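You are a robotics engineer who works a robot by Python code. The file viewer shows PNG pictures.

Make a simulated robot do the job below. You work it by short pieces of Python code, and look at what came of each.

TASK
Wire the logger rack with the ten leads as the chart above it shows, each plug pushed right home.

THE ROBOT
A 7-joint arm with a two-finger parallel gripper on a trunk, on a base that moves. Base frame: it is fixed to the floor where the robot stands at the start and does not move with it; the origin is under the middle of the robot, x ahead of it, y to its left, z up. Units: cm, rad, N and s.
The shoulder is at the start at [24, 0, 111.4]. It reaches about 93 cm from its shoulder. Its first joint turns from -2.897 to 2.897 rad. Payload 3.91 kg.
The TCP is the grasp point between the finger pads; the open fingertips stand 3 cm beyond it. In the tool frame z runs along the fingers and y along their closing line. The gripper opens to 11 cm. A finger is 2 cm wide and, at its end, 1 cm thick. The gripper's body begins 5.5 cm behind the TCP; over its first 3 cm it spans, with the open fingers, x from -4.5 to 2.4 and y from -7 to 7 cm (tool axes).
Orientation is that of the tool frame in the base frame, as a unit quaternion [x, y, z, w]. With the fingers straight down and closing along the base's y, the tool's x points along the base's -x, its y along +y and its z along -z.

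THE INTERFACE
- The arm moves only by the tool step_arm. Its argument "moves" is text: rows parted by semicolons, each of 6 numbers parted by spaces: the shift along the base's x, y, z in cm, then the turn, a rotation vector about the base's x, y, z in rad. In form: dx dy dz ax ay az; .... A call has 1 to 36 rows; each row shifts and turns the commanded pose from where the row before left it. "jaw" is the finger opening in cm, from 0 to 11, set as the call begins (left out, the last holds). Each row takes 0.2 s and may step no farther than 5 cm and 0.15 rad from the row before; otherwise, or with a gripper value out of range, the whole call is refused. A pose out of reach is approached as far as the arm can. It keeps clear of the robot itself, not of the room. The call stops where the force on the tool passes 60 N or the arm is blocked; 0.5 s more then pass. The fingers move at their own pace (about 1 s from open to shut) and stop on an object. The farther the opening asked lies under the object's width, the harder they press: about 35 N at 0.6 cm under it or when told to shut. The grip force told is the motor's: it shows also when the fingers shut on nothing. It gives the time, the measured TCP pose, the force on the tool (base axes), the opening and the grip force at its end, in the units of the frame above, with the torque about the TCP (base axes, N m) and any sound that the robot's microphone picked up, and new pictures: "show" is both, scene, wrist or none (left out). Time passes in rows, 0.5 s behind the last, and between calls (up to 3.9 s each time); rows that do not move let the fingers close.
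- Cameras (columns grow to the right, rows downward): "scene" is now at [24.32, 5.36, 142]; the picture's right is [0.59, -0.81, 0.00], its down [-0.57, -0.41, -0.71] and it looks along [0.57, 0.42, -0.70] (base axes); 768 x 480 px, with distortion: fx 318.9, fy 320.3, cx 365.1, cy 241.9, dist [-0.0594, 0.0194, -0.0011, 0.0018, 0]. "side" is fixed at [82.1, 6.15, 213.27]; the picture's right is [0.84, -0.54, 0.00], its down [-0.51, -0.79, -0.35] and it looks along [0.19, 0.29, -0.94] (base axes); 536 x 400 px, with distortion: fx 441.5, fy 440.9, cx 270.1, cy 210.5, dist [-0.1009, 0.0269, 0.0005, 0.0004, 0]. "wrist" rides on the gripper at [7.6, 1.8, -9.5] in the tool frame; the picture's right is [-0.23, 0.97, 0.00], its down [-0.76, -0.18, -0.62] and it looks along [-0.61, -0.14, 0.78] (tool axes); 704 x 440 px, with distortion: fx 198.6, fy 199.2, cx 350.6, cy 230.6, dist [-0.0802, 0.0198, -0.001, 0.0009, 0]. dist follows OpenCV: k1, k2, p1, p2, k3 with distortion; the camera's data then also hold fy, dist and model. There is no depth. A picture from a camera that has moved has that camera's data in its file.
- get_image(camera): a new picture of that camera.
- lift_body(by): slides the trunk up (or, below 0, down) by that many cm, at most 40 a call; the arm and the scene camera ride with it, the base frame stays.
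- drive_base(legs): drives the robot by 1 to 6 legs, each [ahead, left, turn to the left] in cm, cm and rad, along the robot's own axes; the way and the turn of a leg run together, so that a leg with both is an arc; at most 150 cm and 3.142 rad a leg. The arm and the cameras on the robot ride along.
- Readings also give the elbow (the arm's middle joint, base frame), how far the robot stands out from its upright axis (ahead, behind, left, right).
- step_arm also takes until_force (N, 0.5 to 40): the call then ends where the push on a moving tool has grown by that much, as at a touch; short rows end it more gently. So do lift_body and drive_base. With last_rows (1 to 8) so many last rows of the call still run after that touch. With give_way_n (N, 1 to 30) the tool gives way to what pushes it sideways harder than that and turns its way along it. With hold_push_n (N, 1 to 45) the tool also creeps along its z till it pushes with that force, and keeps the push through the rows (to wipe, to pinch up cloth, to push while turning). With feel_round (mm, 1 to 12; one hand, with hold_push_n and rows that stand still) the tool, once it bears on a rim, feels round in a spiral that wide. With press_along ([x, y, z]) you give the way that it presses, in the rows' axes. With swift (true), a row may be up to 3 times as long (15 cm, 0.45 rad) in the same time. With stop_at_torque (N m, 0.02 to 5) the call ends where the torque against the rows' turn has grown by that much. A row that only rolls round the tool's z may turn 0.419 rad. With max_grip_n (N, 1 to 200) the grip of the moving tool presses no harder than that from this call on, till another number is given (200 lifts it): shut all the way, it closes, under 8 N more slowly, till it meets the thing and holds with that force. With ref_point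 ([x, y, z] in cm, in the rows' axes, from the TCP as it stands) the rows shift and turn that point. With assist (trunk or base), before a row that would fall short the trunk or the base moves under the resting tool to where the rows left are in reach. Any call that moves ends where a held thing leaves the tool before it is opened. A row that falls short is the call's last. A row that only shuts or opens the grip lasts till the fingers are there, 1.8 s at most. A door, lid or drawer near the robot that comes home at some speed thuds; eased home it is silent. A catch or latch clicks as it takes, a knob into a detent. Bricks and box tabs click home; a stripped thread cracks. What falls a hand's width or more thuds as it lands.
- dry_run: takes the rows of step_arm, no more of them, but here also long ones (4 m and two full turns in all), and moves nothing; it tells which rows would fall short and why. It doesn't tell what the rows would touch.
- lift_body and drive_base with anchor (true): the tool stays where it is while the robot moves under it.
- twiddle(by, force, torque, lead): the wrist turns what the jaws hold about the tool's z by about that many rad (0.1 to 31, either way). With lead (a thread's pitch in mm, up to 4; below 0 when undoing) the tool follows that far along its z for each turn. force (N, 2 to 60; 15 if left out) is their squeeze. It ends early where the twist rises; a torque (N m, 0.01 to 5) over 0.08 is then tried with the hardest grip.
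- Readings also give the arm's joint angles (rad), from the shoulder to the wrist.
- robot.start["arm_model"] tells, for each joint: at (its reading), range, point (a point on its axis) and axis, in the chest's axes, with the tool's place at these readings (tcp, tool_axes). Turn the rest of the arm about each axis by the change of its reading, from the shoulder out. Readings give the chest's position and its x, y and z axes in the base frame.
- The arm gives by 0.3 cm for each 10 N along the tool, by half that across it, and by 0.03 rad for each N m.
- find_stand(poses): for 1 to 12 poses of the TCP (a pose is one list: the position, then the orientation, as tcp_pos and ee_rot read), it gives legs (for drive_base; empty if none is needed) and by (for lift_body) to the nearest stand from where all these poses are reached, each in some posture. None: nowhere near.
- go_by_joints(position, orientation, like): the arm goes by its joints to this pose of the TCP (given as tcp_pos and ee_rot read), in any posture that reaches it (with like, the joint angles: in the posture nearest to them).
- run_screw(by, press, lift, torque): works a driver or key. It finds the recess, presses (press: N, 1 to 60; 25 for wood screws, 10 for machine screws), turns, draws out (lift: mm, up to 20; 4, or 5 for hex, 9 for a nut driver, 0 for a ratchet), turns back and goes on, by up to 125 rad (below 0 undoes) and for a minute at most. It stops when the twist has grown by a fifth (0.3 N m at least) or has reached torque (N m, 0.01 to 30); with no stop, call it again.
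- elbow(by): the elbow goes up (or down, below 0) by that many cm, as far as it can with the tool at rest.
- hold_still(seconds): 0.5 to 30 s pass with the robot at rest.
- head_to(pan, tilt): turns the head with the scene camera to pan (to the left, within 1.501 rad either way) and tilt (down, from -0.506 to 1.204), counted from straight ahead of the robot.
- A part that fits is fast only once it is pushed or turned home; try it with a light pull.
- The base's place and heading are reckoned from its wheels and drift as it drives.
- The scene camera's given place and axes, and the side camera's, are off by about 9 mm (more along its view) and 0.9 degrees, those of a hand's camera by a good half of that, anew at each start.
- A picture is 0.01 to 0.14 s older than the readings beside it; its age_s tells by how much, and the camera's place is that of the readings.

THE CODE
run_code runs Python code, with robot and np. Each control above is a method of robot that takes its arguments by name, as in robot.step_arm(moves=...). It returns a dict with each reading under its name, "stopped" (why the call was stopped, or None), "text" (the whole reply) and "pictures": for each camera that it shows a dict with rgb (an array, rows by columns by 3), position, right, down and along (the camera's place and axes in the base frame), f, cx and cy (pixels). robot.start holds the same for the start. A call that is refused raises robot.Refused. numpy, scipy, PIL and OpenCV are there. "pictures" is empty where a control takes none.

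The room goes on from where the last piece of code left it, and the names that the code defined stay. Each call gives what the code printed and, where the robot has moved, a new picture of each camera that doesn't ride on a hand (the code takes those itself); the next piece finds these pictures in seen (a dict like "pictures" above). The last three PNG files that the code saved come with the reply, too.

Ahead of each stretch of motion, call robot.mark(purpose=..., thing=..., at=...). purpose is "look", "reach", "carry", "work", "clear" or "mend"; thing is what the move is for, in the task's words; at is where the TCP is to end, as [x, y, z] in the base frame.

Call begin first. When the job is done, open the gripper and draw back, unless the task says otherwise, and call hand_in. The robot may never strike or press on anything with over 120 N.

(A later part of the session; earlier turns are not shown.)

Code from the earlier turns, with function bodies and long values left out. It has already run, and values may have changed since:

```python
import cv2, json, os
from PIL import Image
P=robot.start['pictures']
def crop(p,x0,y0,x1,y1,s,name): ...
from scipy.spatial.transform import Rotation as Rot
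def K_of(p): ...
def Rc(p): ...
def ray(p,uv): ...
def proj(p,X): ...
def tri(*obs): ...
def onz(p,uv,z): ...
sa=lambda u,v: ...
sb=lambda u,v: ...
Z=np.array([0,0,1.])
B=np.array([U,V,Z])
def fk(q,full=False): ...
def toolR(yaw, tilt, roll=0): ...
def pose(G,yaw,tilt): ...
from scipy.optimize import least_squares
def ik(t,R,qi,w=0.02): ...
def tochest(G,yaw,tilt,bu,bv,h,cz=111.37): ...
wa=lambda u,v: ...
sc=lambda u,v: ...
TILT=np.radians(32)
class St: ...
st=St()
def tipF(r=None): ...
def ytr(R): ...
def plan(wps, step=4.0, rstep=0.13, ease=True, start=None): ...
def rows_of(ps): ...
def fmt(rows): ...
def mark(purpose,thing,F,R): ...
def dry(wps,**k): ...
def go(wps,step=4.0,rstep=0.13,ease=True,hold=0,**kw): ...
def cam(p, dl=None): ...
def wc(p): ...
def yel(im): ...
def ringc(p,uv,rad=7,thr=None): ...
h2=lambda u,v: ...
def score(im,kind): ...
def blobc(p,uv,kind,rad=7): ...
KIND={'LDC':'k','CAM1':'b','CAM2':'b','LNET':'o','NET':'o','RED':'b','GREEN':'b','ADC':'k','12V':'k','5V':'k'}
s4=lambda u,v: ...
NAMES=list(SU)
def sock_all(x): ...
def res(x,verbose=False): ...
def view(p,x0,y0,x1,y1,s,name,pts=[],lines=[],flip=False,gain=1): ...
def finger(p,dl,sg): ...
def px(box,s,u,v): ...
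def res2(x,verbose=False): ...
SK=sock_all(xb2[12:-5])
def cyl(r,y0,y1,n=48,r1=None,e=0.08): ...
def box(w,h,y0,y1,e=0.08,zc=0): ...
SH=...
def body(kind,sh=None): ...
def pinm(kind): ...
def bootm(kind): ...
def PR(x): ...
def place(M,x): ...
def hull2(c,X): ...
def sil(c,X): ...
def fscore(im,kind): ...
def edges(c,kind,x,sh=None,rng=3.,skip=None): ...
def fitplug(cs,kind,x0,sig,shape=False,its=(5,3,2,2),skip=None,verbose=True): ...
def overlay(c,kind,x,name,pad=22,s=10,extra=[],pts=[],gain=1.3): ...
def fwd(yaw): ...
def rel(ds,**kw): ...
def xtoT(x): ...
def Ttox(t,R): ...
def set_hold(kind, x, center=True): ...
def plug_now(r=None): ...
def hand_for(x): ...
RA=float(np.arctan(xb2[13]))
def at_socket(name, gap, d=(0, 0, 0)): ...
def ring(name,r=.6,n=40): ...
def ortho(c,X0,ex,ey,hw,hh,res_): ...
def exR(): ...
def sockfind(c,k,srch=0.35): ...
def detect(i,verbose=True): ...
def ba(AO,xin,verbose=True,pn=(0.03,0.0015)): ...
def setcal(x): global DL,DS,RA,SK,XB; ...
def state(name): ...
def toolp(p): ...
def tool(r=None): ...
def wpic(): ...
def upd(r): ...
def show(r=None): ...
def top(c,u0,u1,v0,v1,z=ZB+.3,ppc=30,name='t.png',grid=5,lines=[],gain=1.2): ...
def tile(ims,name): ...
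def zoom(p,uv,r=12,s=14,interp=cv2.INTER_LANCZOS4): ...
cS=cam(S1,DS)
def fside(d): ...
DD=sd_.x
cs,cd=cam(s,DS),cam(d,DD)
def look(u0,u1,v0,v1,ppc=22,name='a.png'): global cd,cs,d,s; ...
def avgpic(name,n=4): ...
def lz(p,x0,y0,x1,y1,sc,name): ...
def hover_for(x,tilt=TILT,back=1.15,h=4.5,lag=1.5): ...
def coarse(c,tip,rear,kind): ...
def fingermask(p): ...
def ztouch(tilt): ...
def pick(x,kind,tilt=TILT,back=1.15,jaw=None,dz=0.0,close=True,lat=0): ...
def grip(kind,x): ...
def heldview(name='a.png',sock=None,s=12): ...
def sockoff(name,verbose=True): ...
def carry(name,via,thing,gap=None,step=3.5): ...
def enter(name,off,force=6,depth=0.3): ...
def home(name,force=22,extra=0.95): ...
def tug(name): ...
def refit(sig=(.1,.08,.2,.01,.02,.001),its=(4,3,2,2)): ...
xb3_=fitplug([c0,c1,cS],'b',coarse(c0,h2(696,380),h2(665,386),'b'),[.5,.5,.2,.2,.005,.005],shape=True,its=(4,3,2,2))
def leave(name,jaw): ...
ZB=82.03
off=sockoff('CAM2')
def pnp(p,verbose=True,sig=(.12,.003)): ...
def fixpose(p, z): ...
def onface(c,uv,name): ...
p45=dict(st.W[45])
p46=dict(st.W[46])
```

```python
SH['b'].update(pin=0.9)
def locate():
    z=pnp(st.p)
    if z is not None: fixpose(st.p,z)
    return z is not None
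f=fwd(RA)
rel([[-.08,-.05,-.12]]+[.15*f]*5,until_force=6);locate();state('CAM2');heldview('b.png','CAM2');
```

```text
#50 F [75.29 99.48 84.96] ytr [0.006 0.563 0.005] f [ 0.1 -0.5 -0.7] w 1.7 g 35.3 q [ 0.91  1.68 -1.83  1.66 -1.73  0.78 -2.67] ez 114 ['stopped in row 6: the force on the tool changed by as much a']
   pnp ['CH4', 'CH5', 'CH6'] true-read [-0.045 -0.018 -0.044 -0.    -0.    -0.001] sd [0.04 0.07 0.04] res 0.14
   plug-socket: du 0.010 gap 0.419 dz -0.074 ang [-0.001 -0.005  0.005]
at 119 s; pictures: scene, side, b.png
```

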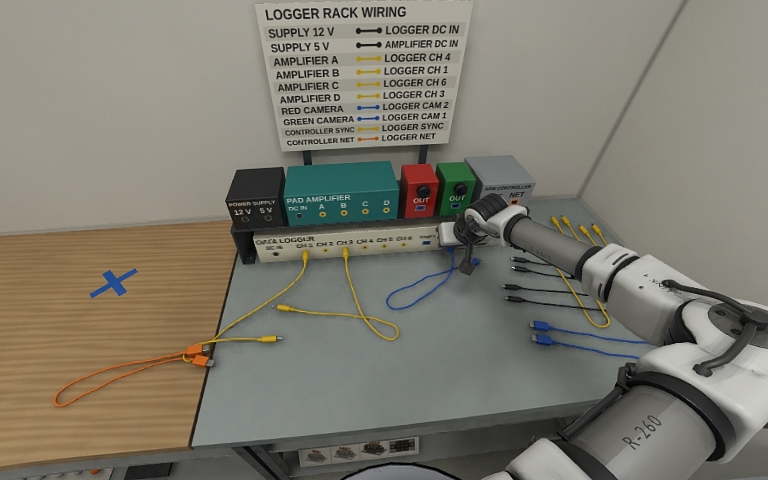

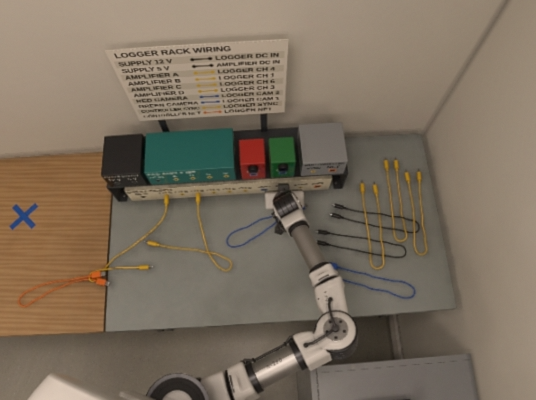

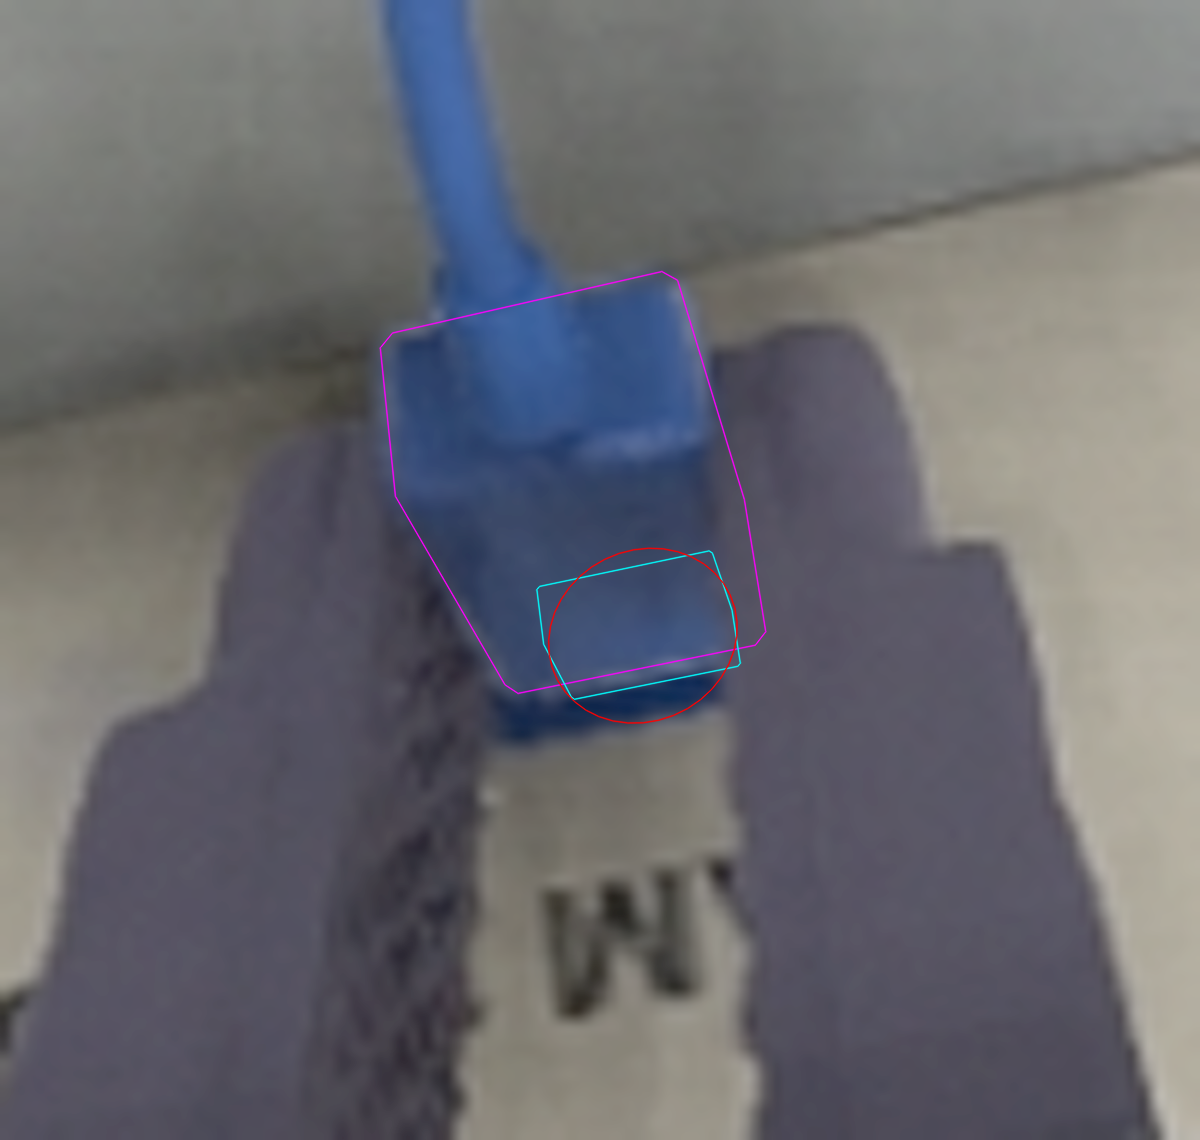

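```python
def home(name,force=22,extra=1.0):
    f=fwd(RA);du,gap,dz=state(name);n=int(np.ceil((gap+extra)/.17));dd=(gap+extra)/n
    r=rel([dd*f]*n,until_force=force);st.heard=[l for l in r['text'].split('\n') if 'heard' in l];return r
def tug(name):
    f=fwd(RA);push=-(B@np.array(st.r['contact_force']))@f;b=max(push,0)*0.039+0.13
    r=rel([-b/2*f,-b/2*f,0*f,0*f]);locate();g1=state(name)[1];return round((B@np.array(r['mean force']))@f,1),round(g1,2)
r=home('CAM2');print(tug('CAM2'));heldview('b.png','CAM2');
```

```text
plug-socket: du 0.010 gap 0.419 dz -0.074 ang [-0.001 -0.005  0.005]
#51 F [75.24 99.95 84.93] ytr [0.006 0.552 0.003] f [ 1.  -4.2  0.2] w 1.7 g 35.0 q [ 0.89  1.68 -1.83  1.64 -1.71  0.79 -2.69] ez 114 ['heard: snap', 'stopped in row 9: the force on the tool changed by as much a']
#52 F [75.31 99.9  85.  ] ytr [0.006 0.567 0.002] f [ 0.8  2.1 -2.4] w 1.7 g 35.0 q [ 0.9   1.68 -1.83  1.65 -1.73  0.78 -2.68] ez 114 
   pnp: no sockets
   plug-socket: du 0.076 gap -0.020 dz 0.016 ang [-0.    -0.001  0.002]
(np.float64(2.1), np.float64(-0.02))
at 122 s; pictures: scene, side, b.png
```

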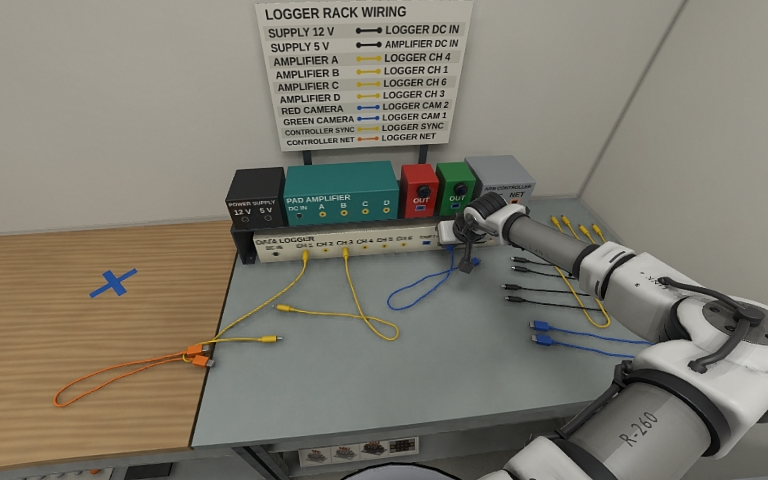

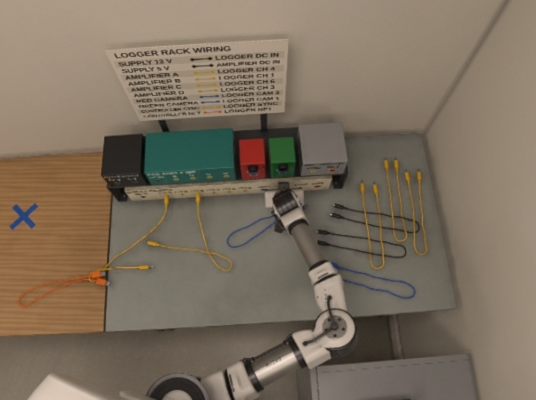

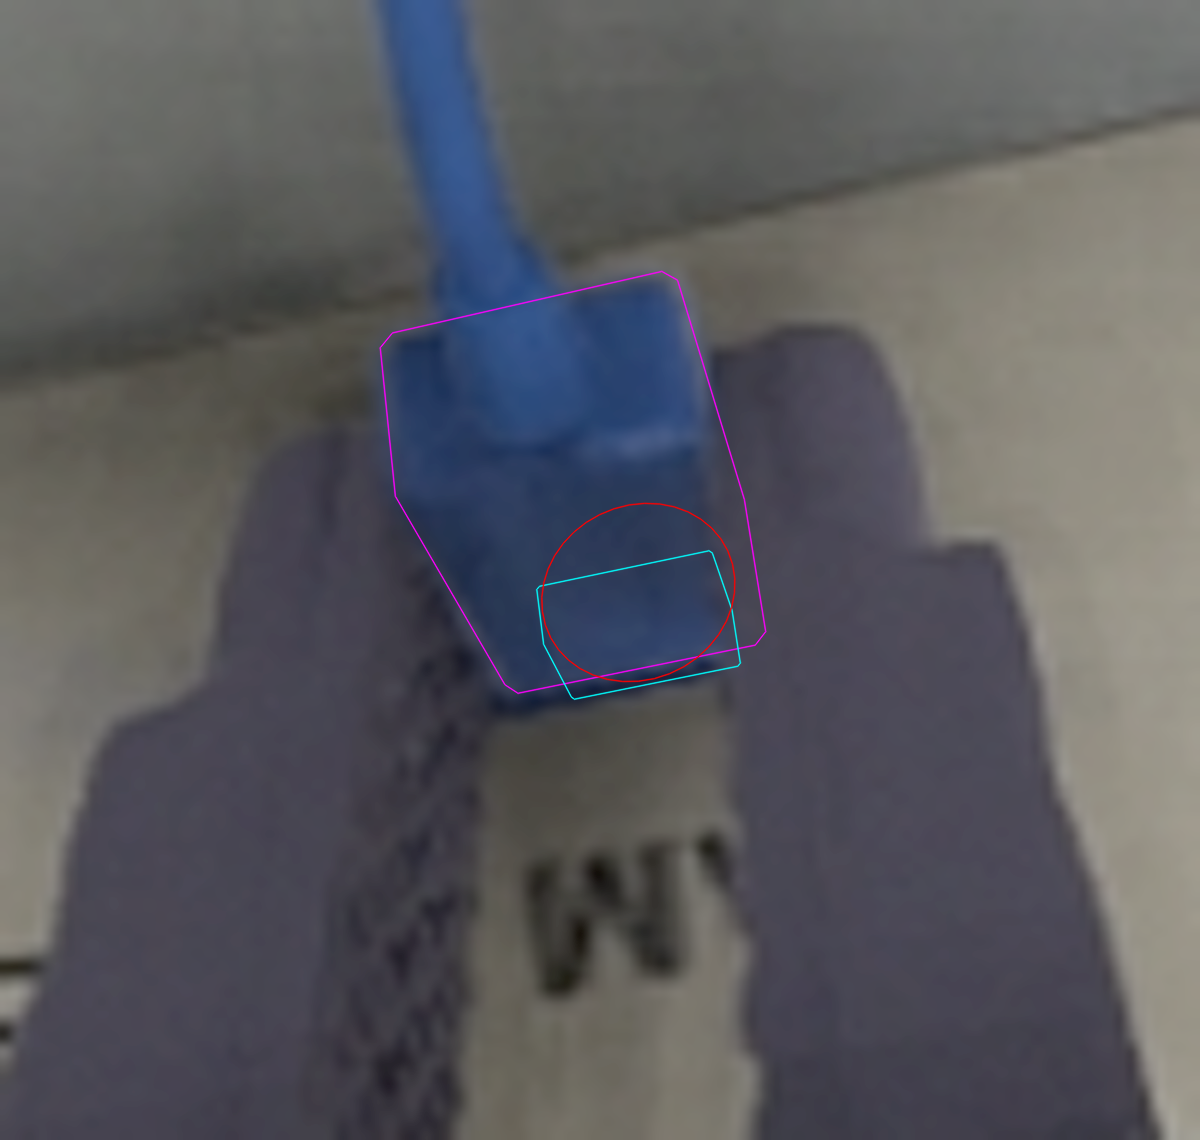

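```python
st.seated['CAM2']='b'
RS=.04
def hp(im):
    g=im.astype(np.float32);g=np.log(g+20);return g-cv2.GaussianBlur(g,(0,0),14)
def sockfind(c,k,srch=0.35):
    kind=KIND.get(k,'y');rs=RS;hw=2.0
    uv=proj(c,SK[k])[0];dv=SK[k]-c['position']
    if dv@c['along']<0.35*np.linalg.norm(dv) or not(12<uv[0]<692 and 12<uv[1]<428): return None
    raw=ortho(c,SK[k],exR(),Z,hw,hw,rs);im=np.log(cv2.GaussianBlur(raw.astype(np.float32),(0,0),1.5)+20)*60;n=im.shape[0]//2
    ax,az={'y':(.8,.8),'k':(.85,.85),'b':(1.3,.85),'o':(1.25,1.05)}[kind];a,b=int(ax/rs),int(az/rs)
    yy,xx=np.mgrid[-b:b+1,-a:a+1];m=((xx/a)**2+(yy/b)**2<=1) if kind in'yk' else np.ones_like(xx,bool)
    A_=np.c_[xx[m],yy[m]].astype(np.float32);A_/=np.linalg.norm(A_,axis=0)
    def ev(i,j,G=None):
        q=im[n+i-b:n+i+b+1,n+j-a:n+j+a+1];dd=(q-q[::-1,::-1])[m];g=A_.T@dd
        if G is not None: dd=dd-A_@G
        return (dd**2).mean(),q[m].var(0).mean(),g
    s_=int(srch/rs);best=min(((ev(i,j)[0]/(ev(i,j)[1]+1),i,j) for i in range(-s_,s_+1,2) for j in range(-s_,s_+1,2)));_,i0,j0=best
    if max(abs(i0),abs(j0))>=s_-1: return None
    E=np.array([[ev(i0+i,j0+j)[0] for j in range(-2,3)] for i in range(-2,3)]);i,j=np.unravel_index(np.argmin(E[1:4,1:4]),(3,3));i+=1;j+=1
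    sub=lambda l,c0,r:np.clip(0.5*(l-r)/(l-2*c0+r+1e-9),-1,1)
    di=i0+i-2+sub(E[i-1,j],E[i,j],E[i+1,j]);dj=j0+j-2+sub(E[i,j-1],E[i,j],E[i,j+1])
    e,cn,_=ev(i0+i-2,j0+j-2);ql=e/(cn+1)
    if ql>0.22 or cn<12: return None
    q=raw[n+i0-b:n+i0+b+1,n+j0-a:n+j0+a+1]
    if kind in'ybo' and np.percentile(score(q,kind),85)<0.25: return None
    X=SK[k]+exR()*dj*rs-Z*di*rs
    return proj(c,X)[0],X-SK[k],ql
def LP(k): return SK[k]+np.array([0,0,2.15])
def labpatch(c,k,pad=0):
    X=LP(k);dv=X-c['position']
    if dv@c['along']<0.35*np.linalg.norm(dv): return None
    hw=1.0 if k in 'ABCD' else 1.8
    uv=proj(c,[X+a*hw*exR()+b*.9*Z for a in(-1,1) for b in(-1,1)])
    if uv.min()<3 or uv[:,0].max()>700 or uv[:,1].max()>436: return None
    if any(GM[int(v),int(u)] for u,v in np.vstack([uv,uv.mean(0)])): return None
    r=1/min(np.linalg.norm(uv[0]-uv[2])/(2*hw),np.linalg.norm(uv[0]-uv[1])/1.8)
    g=hp(ortho(c,X,exR(),Z,hw+1.2,2.1,RS).astype(np.float32).mean(-1));e=int(round((1.2-pad)/RS))
    return g[e:-e,e:-e].copy(),r
GM=np.zeros((440,704),np.uint8);cv2.fillPoly(GM,[np.array([[86,440],[172,327],[167,324],[200,276],[500,226],[550,276],[560,291],[704,430],[704,440]])],1)
TC={k:[] for k in NAMES};TP={}
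def learn(p):
    c=wc(p)
    for k in NAMES:
        lp=labpatch(c,k)
        if lp is not None and lp[1]<0.3 and lp[0].std()>0.08: TC[k].append(lp)
    for k,L in TC.items():
        for a in sorted(L,key=lambda z:z[1]):
            if any(b is not a and .85<np.corrcoef(a[0].ravel(),b[0].ravel())[0,1]<.998 for b in L): TP[k]=a;break
def labfind(c,k):
    if k not in TP: return None
    lp=labpatch(c,k,pad=.56)
    if lp is None or lp[1]>.35: return None
    C=cv2.matchTemplate(lp[0],TP[k][0],cv2.TM_CCOEFF_NORMED);i,j=np.unravel_index(C.argmax(),C.shape);n=C.shape[0]//2
    if C[i,j]<.82 or min(i,j)==0 or max(i,j)==2*n: return None
    sub=lambda l,c0,r:0.5*(l-r)/(l-2*c0+r-1e-9)
    X=LP(k)+exR()*(j-n+sub(C[i,j-1],C[i,j],C[i,j+1]))*RS-Z*(i-n+sub(C[i-1,j],C[i,j],C[i+1,j]))*RS
    return proj(c,X)[0]
def pnp(p,verbose=True,sig=(.12,.003),seated=None):
    c=wc(p);ob=[];seated=st.seated if seated is None else seated
    for k in NAMES:
        f_=None if k in seated else sockfind(c,k,srch=.55)
        if f_ is not None: ob.append((k,SK[k],f_[0],.2))
        f_=labfind(c,k)
        if f_ is not None: ob.append((k.lower()+'*',LP(k),f_,.3))
    st.nob=len(ob)
    if not ob:
        if verbose: print('   pnp: nothing')
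        return None
    t,R=toolp(p);Fp=t+3*R[:,2];X=np.array([o[1] for o in ob]);uv=np.array([o[2] for o in ob]);sg=np.array([[o[3]] for o in ob])
    def f(z):
        Xn=(X-Fp-z[:3])@Rot.from_rotvec(z[3:]).as_matrix()+Fp
        return np.r_[((proj(c,Xn)-uv)/sg).ravel(),z[:3]/sig[0],z[3:]/sig[1]]
    s_=least_squares(f,np.zeros(6),loss='soft_l1');sd=np.sqrt(np.diag(np.linalg.inv(s_.jac.T@s_.jac)))
    if verbose: print('   pnp',' '.join(o[0] for o in ob),np.round(s_.x[:3],2),'sd',np.round(sd[:3],2),'res',np.round(np.abs(s_.fun[:-6]*.2).max(),2))
    return s_.x
for i in [1,2,3,6,9,11,17,20,34,35,37,38,41,42,45,46,50]:
    p=dict(st.W[i]);z=pnp(p,False,seated={} if i<6 else {'CH1':1} if i<37 else {'CH1':1,'CH3':1,'CAM2':1})
    if z is not None and st.nob>=3: fixpose(p,z);learn(p)
print({k:round(v[1],2) for k,v in TP.items()})
for i in (45,46,50,52): pnp(st.W[i])
locate();state('CAM2')
```

```text
{'CH4': np.float64(0.06), 'CH6': np.float64(0.07), 'GREEN': np.float64(0.1), 'CAM1': np.float64(0.08), 'CAM2': np.float64(0.06), 'LSYNC': np.float64(0.09), 'LNET': np.float64(0.11), 'LDC': np.float64(0.06), 'CH5': np.float64(0.07), 'CH3': np.float64(0.1), 'CH1': np.float64(0.07), 'CH2': np.float64(0.08)}
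   pnp CH4 ch4* CH5 ch5* CH6 ch6* CAM1 cam1* LSYNC LNET lnet* [-0.02 -0.    0.07] sd [0.01 0.01 0.01] res 0.33
   pnp CH4 CH5 ch5* CH6 ch6* CAM1 cam1* LSYNC lsync* LNET lnet* [ 0.02 -0.13 -0.18] sd [0.01 0.01 0.01] res 0.3
   pnp CH4 CH5 ch5* CH6 ch6* CAM1 cam1* LSYNC lsync* LNET lnet* [-0.04 -0.02  0.02] sd [0.01 0.01 0.01] res 0.31
   pnp CH4 CH5 ch5* CH6 ch6* CAM1 cam1* lsync* LNET lnet* [-0.1   0.03 -0.08] sd [0.01 0.01 0.01] res 0.31
   pnp CH4 CH5 ch5* CH6 ch6* CAM1 cam1* lsync* LNET lnet* [-0.1   0.03 -0.08] sd [0.01 0.01 0.01] res 0.31
   plug-socket: du -0.024 gap -0.054 dz -0.059 ang [-0.001 -0.001  0.002]
at 122 s; pictures: none, as the robot has not moved
```

```python
def myik(F,R,qi):
    r=st.r;Cx=np.array(r['chest axes']).T;c=np.array(r['chest position']);t=B.T@(np.array(F,float)-3*R[:,2])
    q,e=ik(Cx.T@(t-c),Cx.T@B.T@R,np.array(qi,float));return q,e
def pose7(F,R): return [float(v) for v in B.T@(np.array(F,float)-3*R[:,2])],[float(v) for v in Rot.from_matrix(B.T@R).as_quat()]
xb3_=np.r_[xb3_[:2],ZB+.57,xb3_[3:6]]
E=((92,74,97),toolR(1.26,TILT))
qc=np.array(st.r['joint angles']);qf=qc.copy();qf[4]+=np.pi;qf[5]*=-1;qf[6]+=np.pi
ql,e=myik(*E,qf);print(ql,e)
wp=leave('CAM2',2.65)+[((80,79,99),toolR(0.1,TILT))]
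print(dry(wp));mark('reach','blue lead for LOGGER CAM 1',*hover_for(xb3_));go(wp)
try:
    r=upd(robot.go_by_joints(position=pose7(*E)[0],orientation=pose7(*E)[1],like=[float(v) for v in ql]));show()
except robot.Refused as ex: print('refused',ex)
```

```text
[ 1.296  1.516 -1.339  1.285  2.023 -1.804 -1.554] 6.506231752761565e-05
#53 F [75.29 99.86 85.12] ytr [0.005 0.565 0.003] f [ 0.4  1.3 -1.3] w 2.69 g 0.0 q [ 0.9   1.68 -1.83  1.66 -1.73  0.78 -2.68] ez 114 
every row is in reach
#54 F [80.04 78.82 99.14] ytr [ 0.09   0.561 -0.002] f [-0.3  0.4 -1. ] w 2.69 g 0.0 q [ 1.54  1.63 -1.39  2.12 -1.49  1.14 -3.02] ez 114 
#55 F [91.98 74.09 97.01] ytr [1.261 0.559 0.002] f [-0.7 -0.3 -0.7] w 2.69 g 0.0 q [ 1.28  1.47 -1.27  1.28  1.96 -1.85 -1.53] ez 109
at 131 s; pictures: scene, side
```

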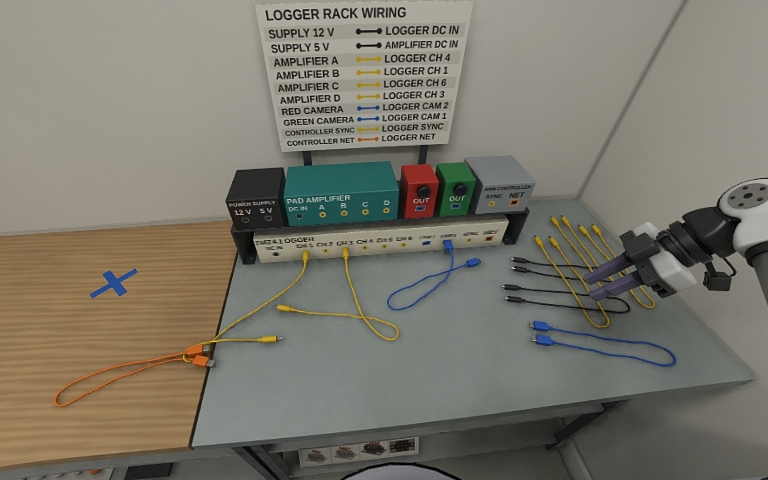

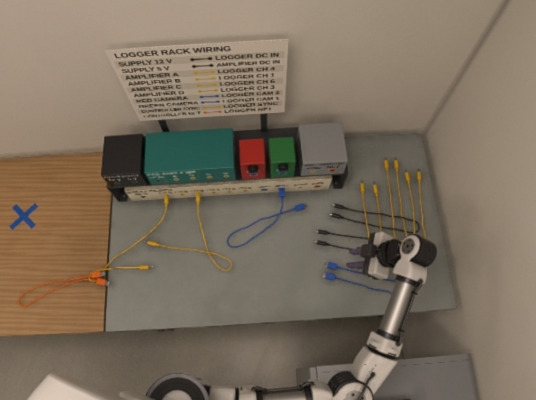

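```python
H=hover_for(xb3_);go([H]);locate()
x=fitplug([wc(st.p)],'b',xb3_,[.3,.3,.01,.1,.01,.01],its=(5,3,2));overlay(wc(st.p),'b',x,'b.png',pad=50,s=7)
if np.linalg.norm(x[:2]-xb3_[:2])<.6:
    pick(x,'b',lat=0.1)
    ok=carry('CAM1',[(tipF()+[-.5,0,3],tool()[1]),((74,83,87),toolR(.5,TILT)),((70,91,86.5),toolR(0.05,TILT))],'blue lead')
    if ok: locate();refit();state('CAM1');heldview('a.png','CAM1');
```

```text
#56 F [90.63 75.3  86.9 ] ytr [ 1.261  0.559 -0.   ] f [-0.2  0.2 -0.2] w 2.69 g 0.0 q [ 1.29  1.36 -1.42  1.32  1.9  -1.69 -1.59] ez 104 
   pnp LSYNC LNET lnet* [-0.04 -0.03 -0.01] sd [0.08 0.11 0.07] res 0.08
fit [87.823 76.254 82.6    1.271 -0.001  0.   ] n [84] med 0.1
#57 F [89.05 76.17 82.65] ytr [1.27  0.558 0.001] f [-0.7 -0.6  1. ] w 2.69 g 0.2 q [ 1.28  1.3  -1.47  1.34  1.85 -1.63 -1.6 ] ez 102 
#58 F [89.04 76.18 82.68] ytr [1.27  0.558 0.001] f [0.2 0.1 0.3] w 1.68 g 35.4 q [ 1.28  1.3  -1.47  1.34  1.85 -1.63 -1.6 ] ez 102 
   hold [ 0.    1.19 -0.08]
#59 F [69.81 98.15 84.98] ytr [ 0.007  0.561 -0.001] f [ 0.9  0.  -0.5] w 1.69 g 34.9 q [ 0.93  1.31 -1.53  1.81  1.06 -1.17  0.5 ] ez 102 
   plug-socket: du -0.024 gap 1.621 dz -0.129 ang [-0.002  0.002 -0.001]
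   pnp C ch3* CH4 ch4* CH5 ch5* CH6 ch6* LSYNC lsync* LNET lnet* [ 0.01 -0.11  0.01] sd [0.01 0.01 0.01] res 0.15
   refit delta [ 0.085 -0.012  0.043  0.009 -0.002  0.   ]
   plug-socket: du 0.073 gap 1.740 dz -0.077 ang [ 0.007 -0.    -0.001]
at 139 s; pictures: scene, side, b.png, a.png
```

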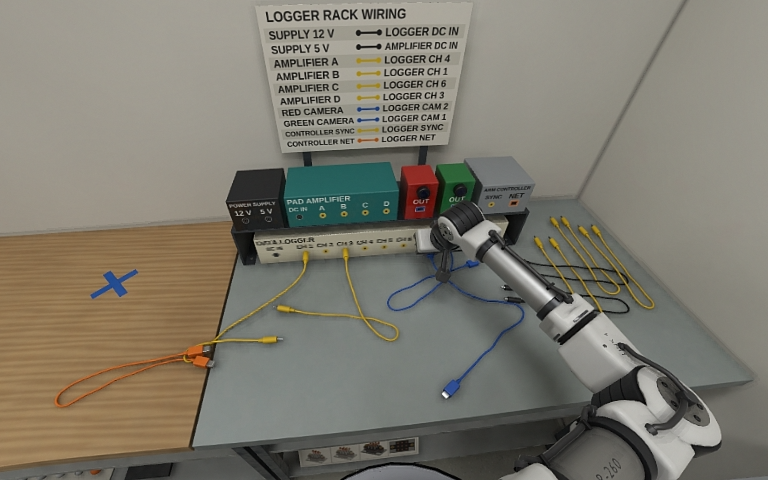

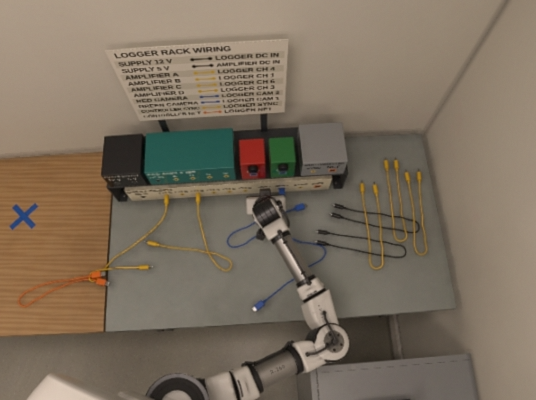

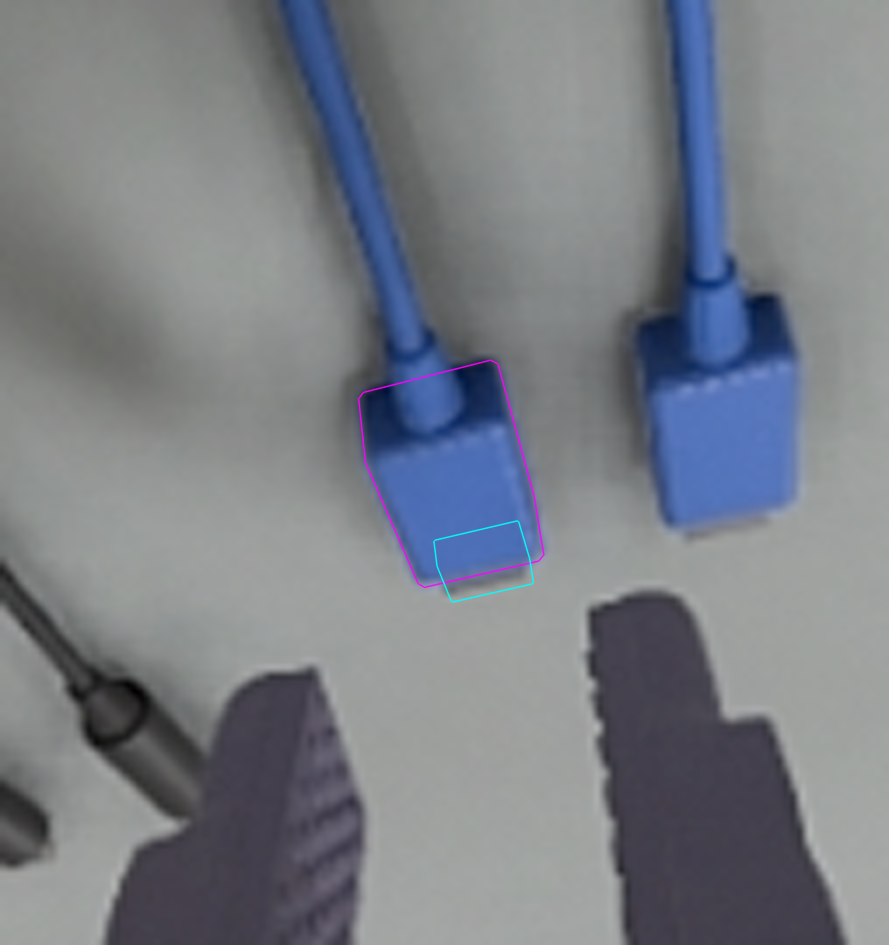

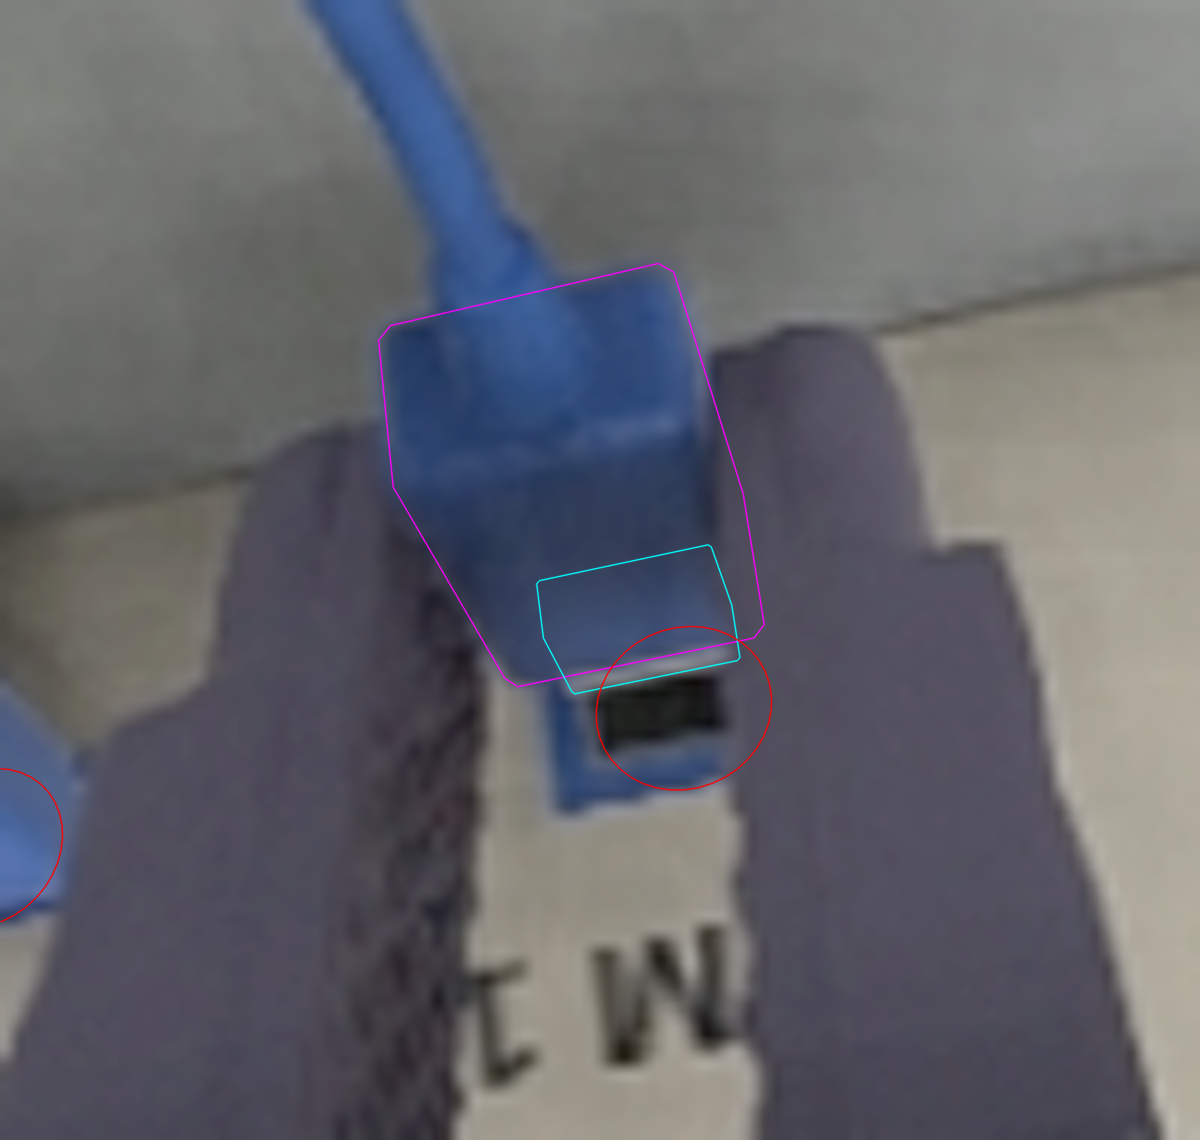

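```python
def plug_in(name,roll=0):
    k=st.hold[0];f=fwd(RA);pin=SH[k]['pin'];tgt=at_socket(name,0);tgt[5]=roll if k in 'bo' else plug_now()[5]
    F,R=hand_for(tgt);mark('work','plug into '+name,F,R)
    def corr():
        du,gap,dz=state(name);t,Rn=tool();rv=Rot.from_matrix(R@Rn.T).as_rotvec()
        if np.linalg.norm(rv)<.008: rv*=0
        tip=plug_now()[:3]+pin*PR(plug_now())[:,1];e=tip-SK[name];e-=(e@f)*f
        return -e-np.cross(rv,tip-t),rv,gap,np.linalg.norm(e)
    c_,rv,gap,e=corr()
    if e>.13 or np.linalg.norm(rv)>.02:
        n=int(np.ceil(max(np.linalg.norm(rv)/.1,1)));rel([np.r_[c_+max(gap-pin-.4,0)*f,rv]/n]*n);locate();c_,rv,gap,e=corr()
    for it in range(3):
        d1=max(gap-pin-.35,0) if it==0 else -.06;n=int(np.ceil((gap-d1-.15)/.18));dd=(gap-d1-.15)/n
        rel([np.r_[c_+d1*f,rv]]+[dd*f]*n,until_force=6);locate();c_,rv,gap,e=corr()
        if gap<pin-.3: break
        print('   on the rim')
        if e<.04: return False
    else: return False
    home(name);h=st.heard;pull,g=tug(name);print('   ',name,h,'pull',pull,'gap',g)
    ok=bool(h) and abs(g)<.25 and pull>0.8
    if ok: st.seated[name]=k
    return ok
print(plug_in('CAM1'));heldview('a.png','CAM1');look(45,105,55,105,ppc=20,name='b.png')
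```

```text
plug-socket: du 0.073 gap 1.740 dz -0.077 ang [ 0.007 -0.    -0.001]
#60 F [69.84 99.38 85.05] ytr [ 0.007  0.554 -0.001] f [ 1.   0.5 -1.7] w 1.68 g 35.0 q [ 0.9   1.31 -1.52  1.76  1.08 -1.17  0.48] ez 102 ['stopped in row 8: the force on the tool changed by as much a']
   pnp CH4 ch4* CH5 ch5* CH6 ch6* LSYNC lsync* LNET lnet* [-0.09 -0.08 -0.07] sd [0.01 0.01 0.01] res 0.16
   plug-socket: du 0.009 gap 0.481 dz -0.086 ang [ 0.006 -0.006 -0.   ]
   plug-socket: du 0.009 gap 0.481 dz -0.086 ang [ 0.006 -0.006 -0.   ]
#61 F [69.74 99.92 85.05] ytr [ 0.004  0.54  -0.002] f [ 1.4 -5.7 -0.1] w 1.68 g 34.9 q [ 0.87  1.31 -1.51  1.73  1.08 -1.18  0.48] ez 102 ['heard: snap', 'stopped in row 9: the force on the tool changed by as much a']
#62 F [69.75 99.91 84.98] ytr [ 0.008  0.56  -0.006] f [ 2.3  4.7 -2.6] w 1.68 g 35.0 q [ 0.88  1.3  -1.51  1.74  1.06 -1.17  0.48] ez 102 
   pnp CH4 ch4* CH5 ch5* CH6 ch6* LSYNC lsync* LNET lnet* [ 0.02 -0.04 -0.01] sd [0.01 0.01 0.01] res 0.2
   plug-socket: du 0.029 gap -0.087 dz -0.088 ang [ 0.008 -0.    -0.005]
    CAM1 ['heard: snap'] pull 4.6 gap -0.09
True
at 145 s; pictures: scene, side, a.png, b.png
```

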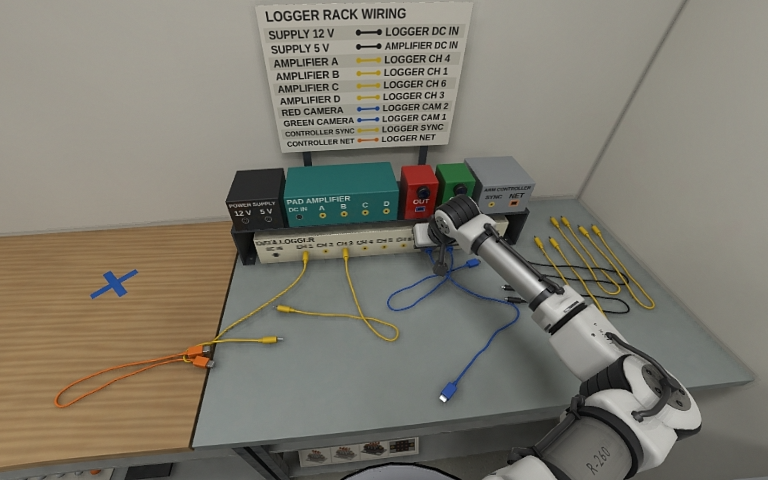

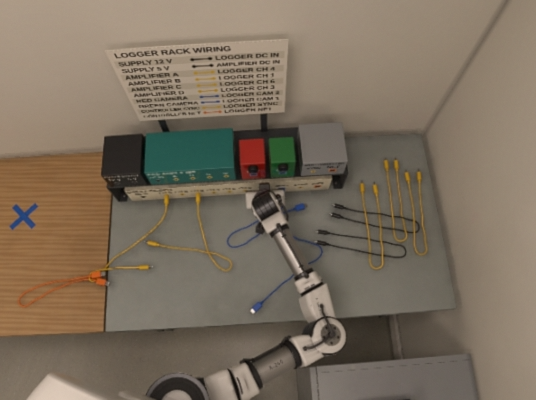

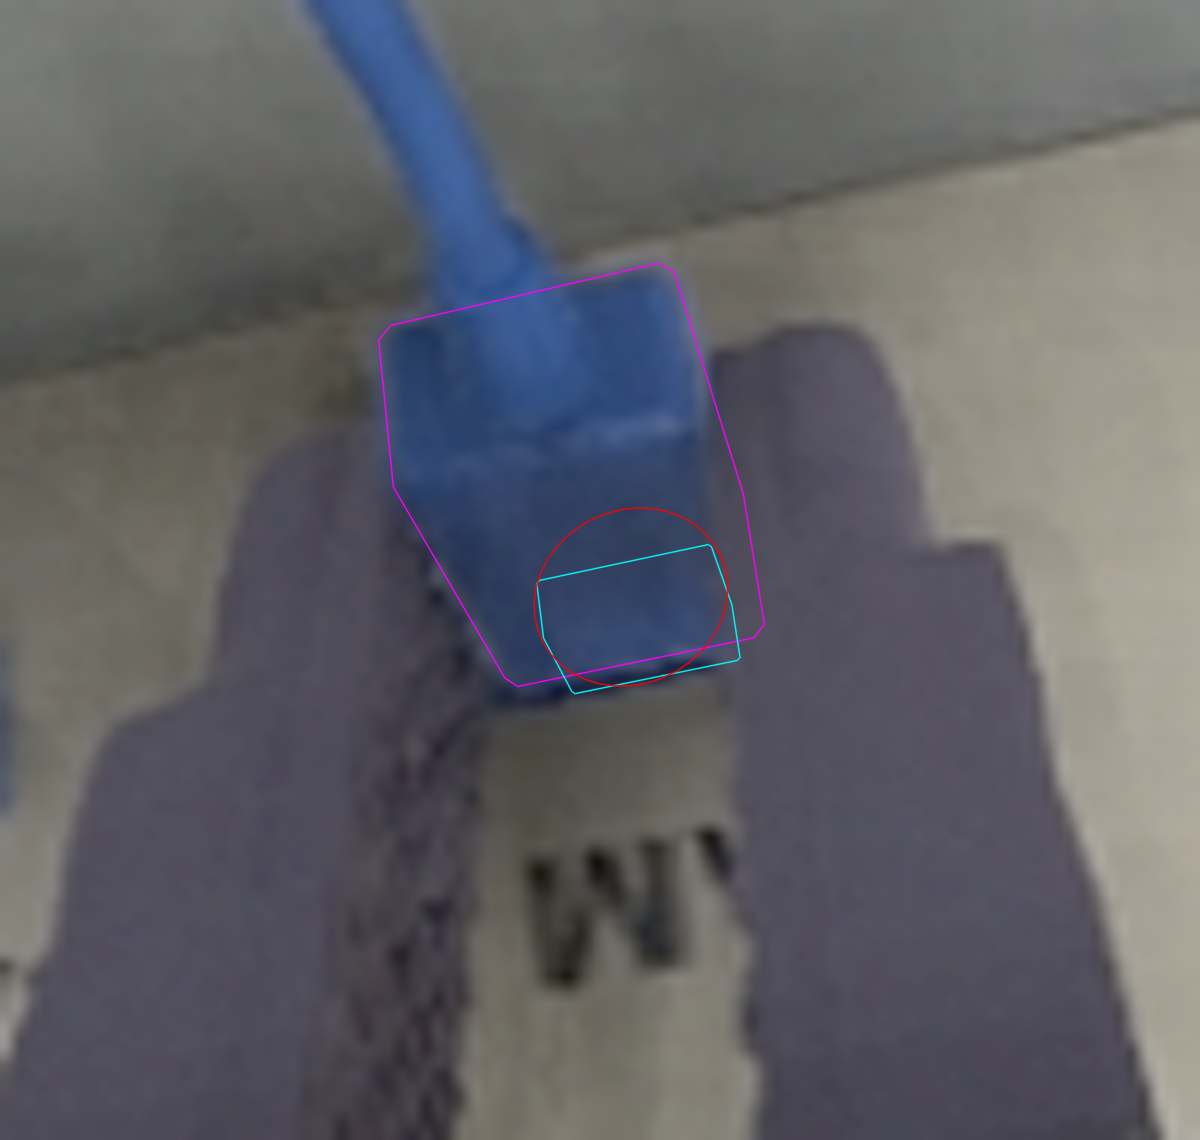

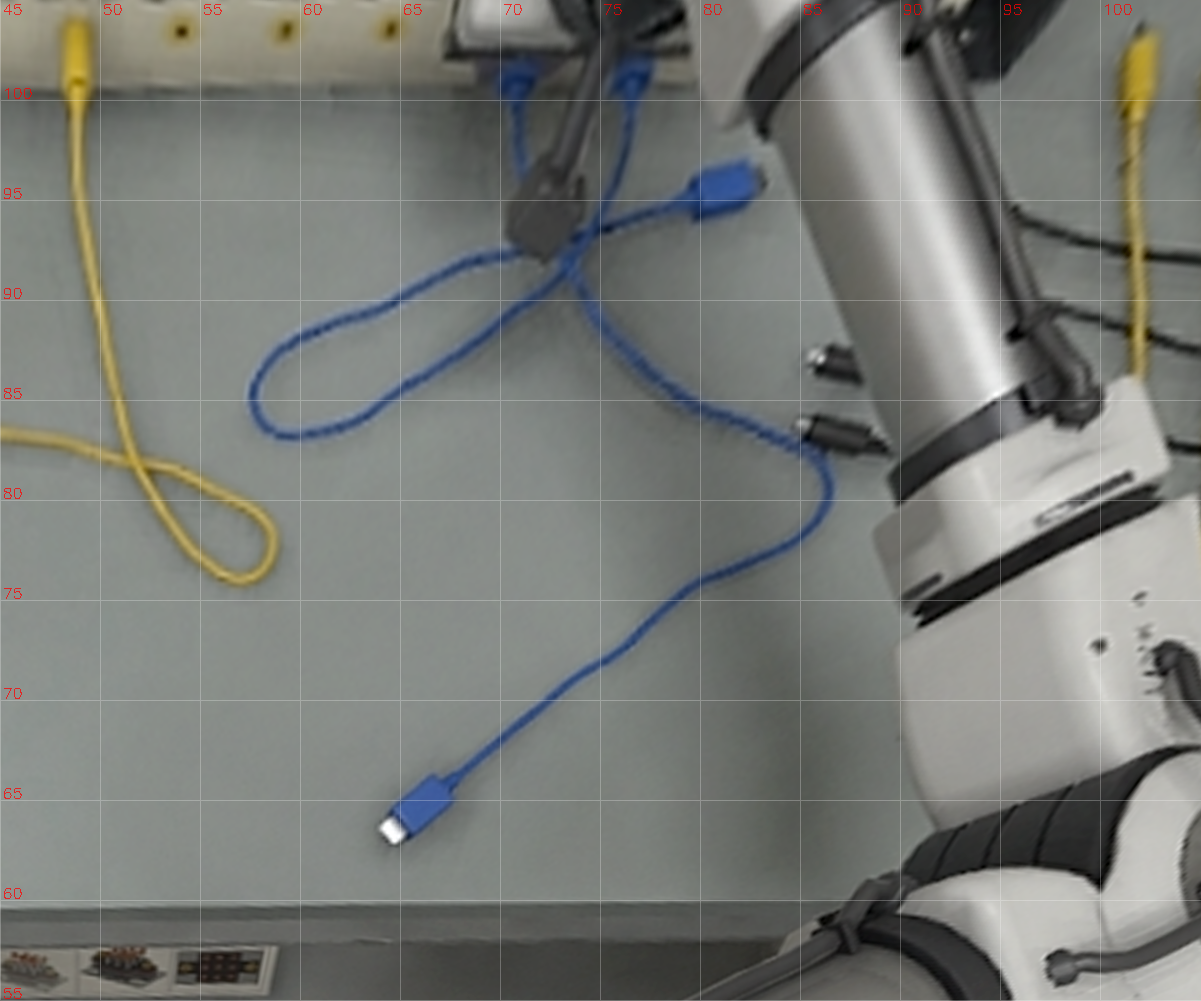

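```python
print(tri((cS,s4(963,765)),(cam(P['side'],DD),sb(676,486)),(wc(st.W[2]),h2(248,738))))
print('top',tri((cS,s4(1020,716)),(cam(P['side'],DD),sb(718,455))))
def fromtop(u,v,yaw,kind): return np.r_[np.array([u,v,ZB+SH[kind]['h']/2])+fwd(yaw)*SH[kind]['L']/2,yaw,0,0]
x4=fitplug([cs,cd],'b',fromtop(66.1,64.6,2.36,'b'),[.5,.5,.01,.2,.01,.01],its=(3,2,2))
for tl in (32,28,24):
    t_=np.radians(tl);H=hover_for(x4,t_);G=np.r_[(x4[:3]-1.15*fwd(x4[3]))[:2],82.5]
    wp=[(tipF()+[0,-6,4.5],tool()[1]),((72,78,92),toolR(1.2,t_)),H,(G,H[1])]
    print(tl,dry(wp),myik(G,H[1],[1.3,1.3,-1.5,2,1.9,-1.8,-2]))
```

```text
(array([ 75.39 ,  99.976, 101.457]), [0.17, 0.05, 0.18])
top (array([ 78.697, 101.464, 103.712]), [0.03, 0.03])
fit [65.018 63.824 82.6    2.261  0.     0.001] n [45, 27] med 0.19
32 every row is in reach (array([ 1.358,  1.296, -1.664,  2.099,  1.825, -1.798, -1.83 ]), np.float64(5.927616229618358e-06))
28 every row is in reach (array([ 1.374,  1.304, -1.66 ,  2.15 ,  1.774, -1.777, -1.808]), np.float64(7.932846461646592e-06))
24 every row is in reach (array([ 1.39 ,  1.31 , -1.656,  2.201,  1.72 , -1.758, -1.785]), np.float64(1.0125417831019758e-05))
at 145 s; pictures: scene, side
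```

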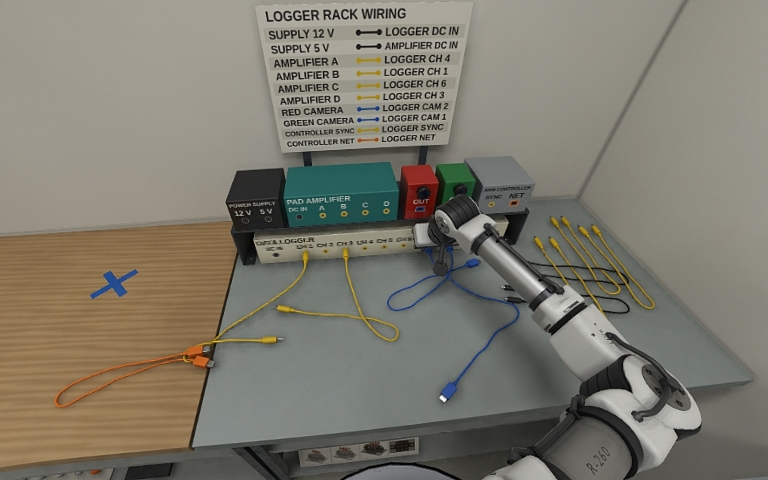

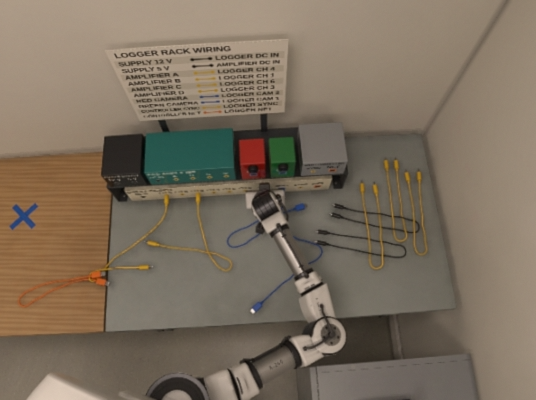

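```python
def fetch(x0,kind,via,thing,tilt=TILT,jaw=None,tol=.8,**kw):
    H=hover_for(x0,tilt);wp=via+[H];t=dry(wp)
    if t!='every row is in reach': print(t);return None
    mark('reach',thing,*H);go(wp,**({} if jaw is None else dict(jaw=jaw)));locate()
    x=fitplug([wc(st.p)],kind,x0,[.4,.4,.01,.15,.01,.01],its=(7,4,3,2));overlay(wc(st.p),kind,x,'b.png',pad=50,s=7)
    return x
wp=leave('CAM1',2.65)+[((72,78,92),toolR(1.2,TILT))]
x=fetch(x4,'b',wp,'blue lead for the GREEN CAMERA',jaw=3.0)
```

```text
#63 F [69.78 99.81 85.02] ytr [ 0.009  0.56  -0.007] f [-0.   0.7 -0.6] w 2.67 g 0.0 q [ 0.88  1.3  -1.51  1.74  1.06 -1.17  0.48] ez 102 
#64 F [67.04 65.45 87.06] ytr [2.258 0.553 0.001] f [ 0.5  0.1 -0.3] w 2.98 g 0.0 q [ 1.33  1.46 -1.62  2.08  1.98 -1.75 -1.85] ez 107 
   pnp 12V LDC [ 0.07 -0.01 -0.04] sd [0.13 0.1  0.1 ] res 0.17
fit [64.727 63.751 82.6    2.277 -0.001  0.   ] n [84] med 0.09
at 151 s; pictures: scene, side, b.png
```

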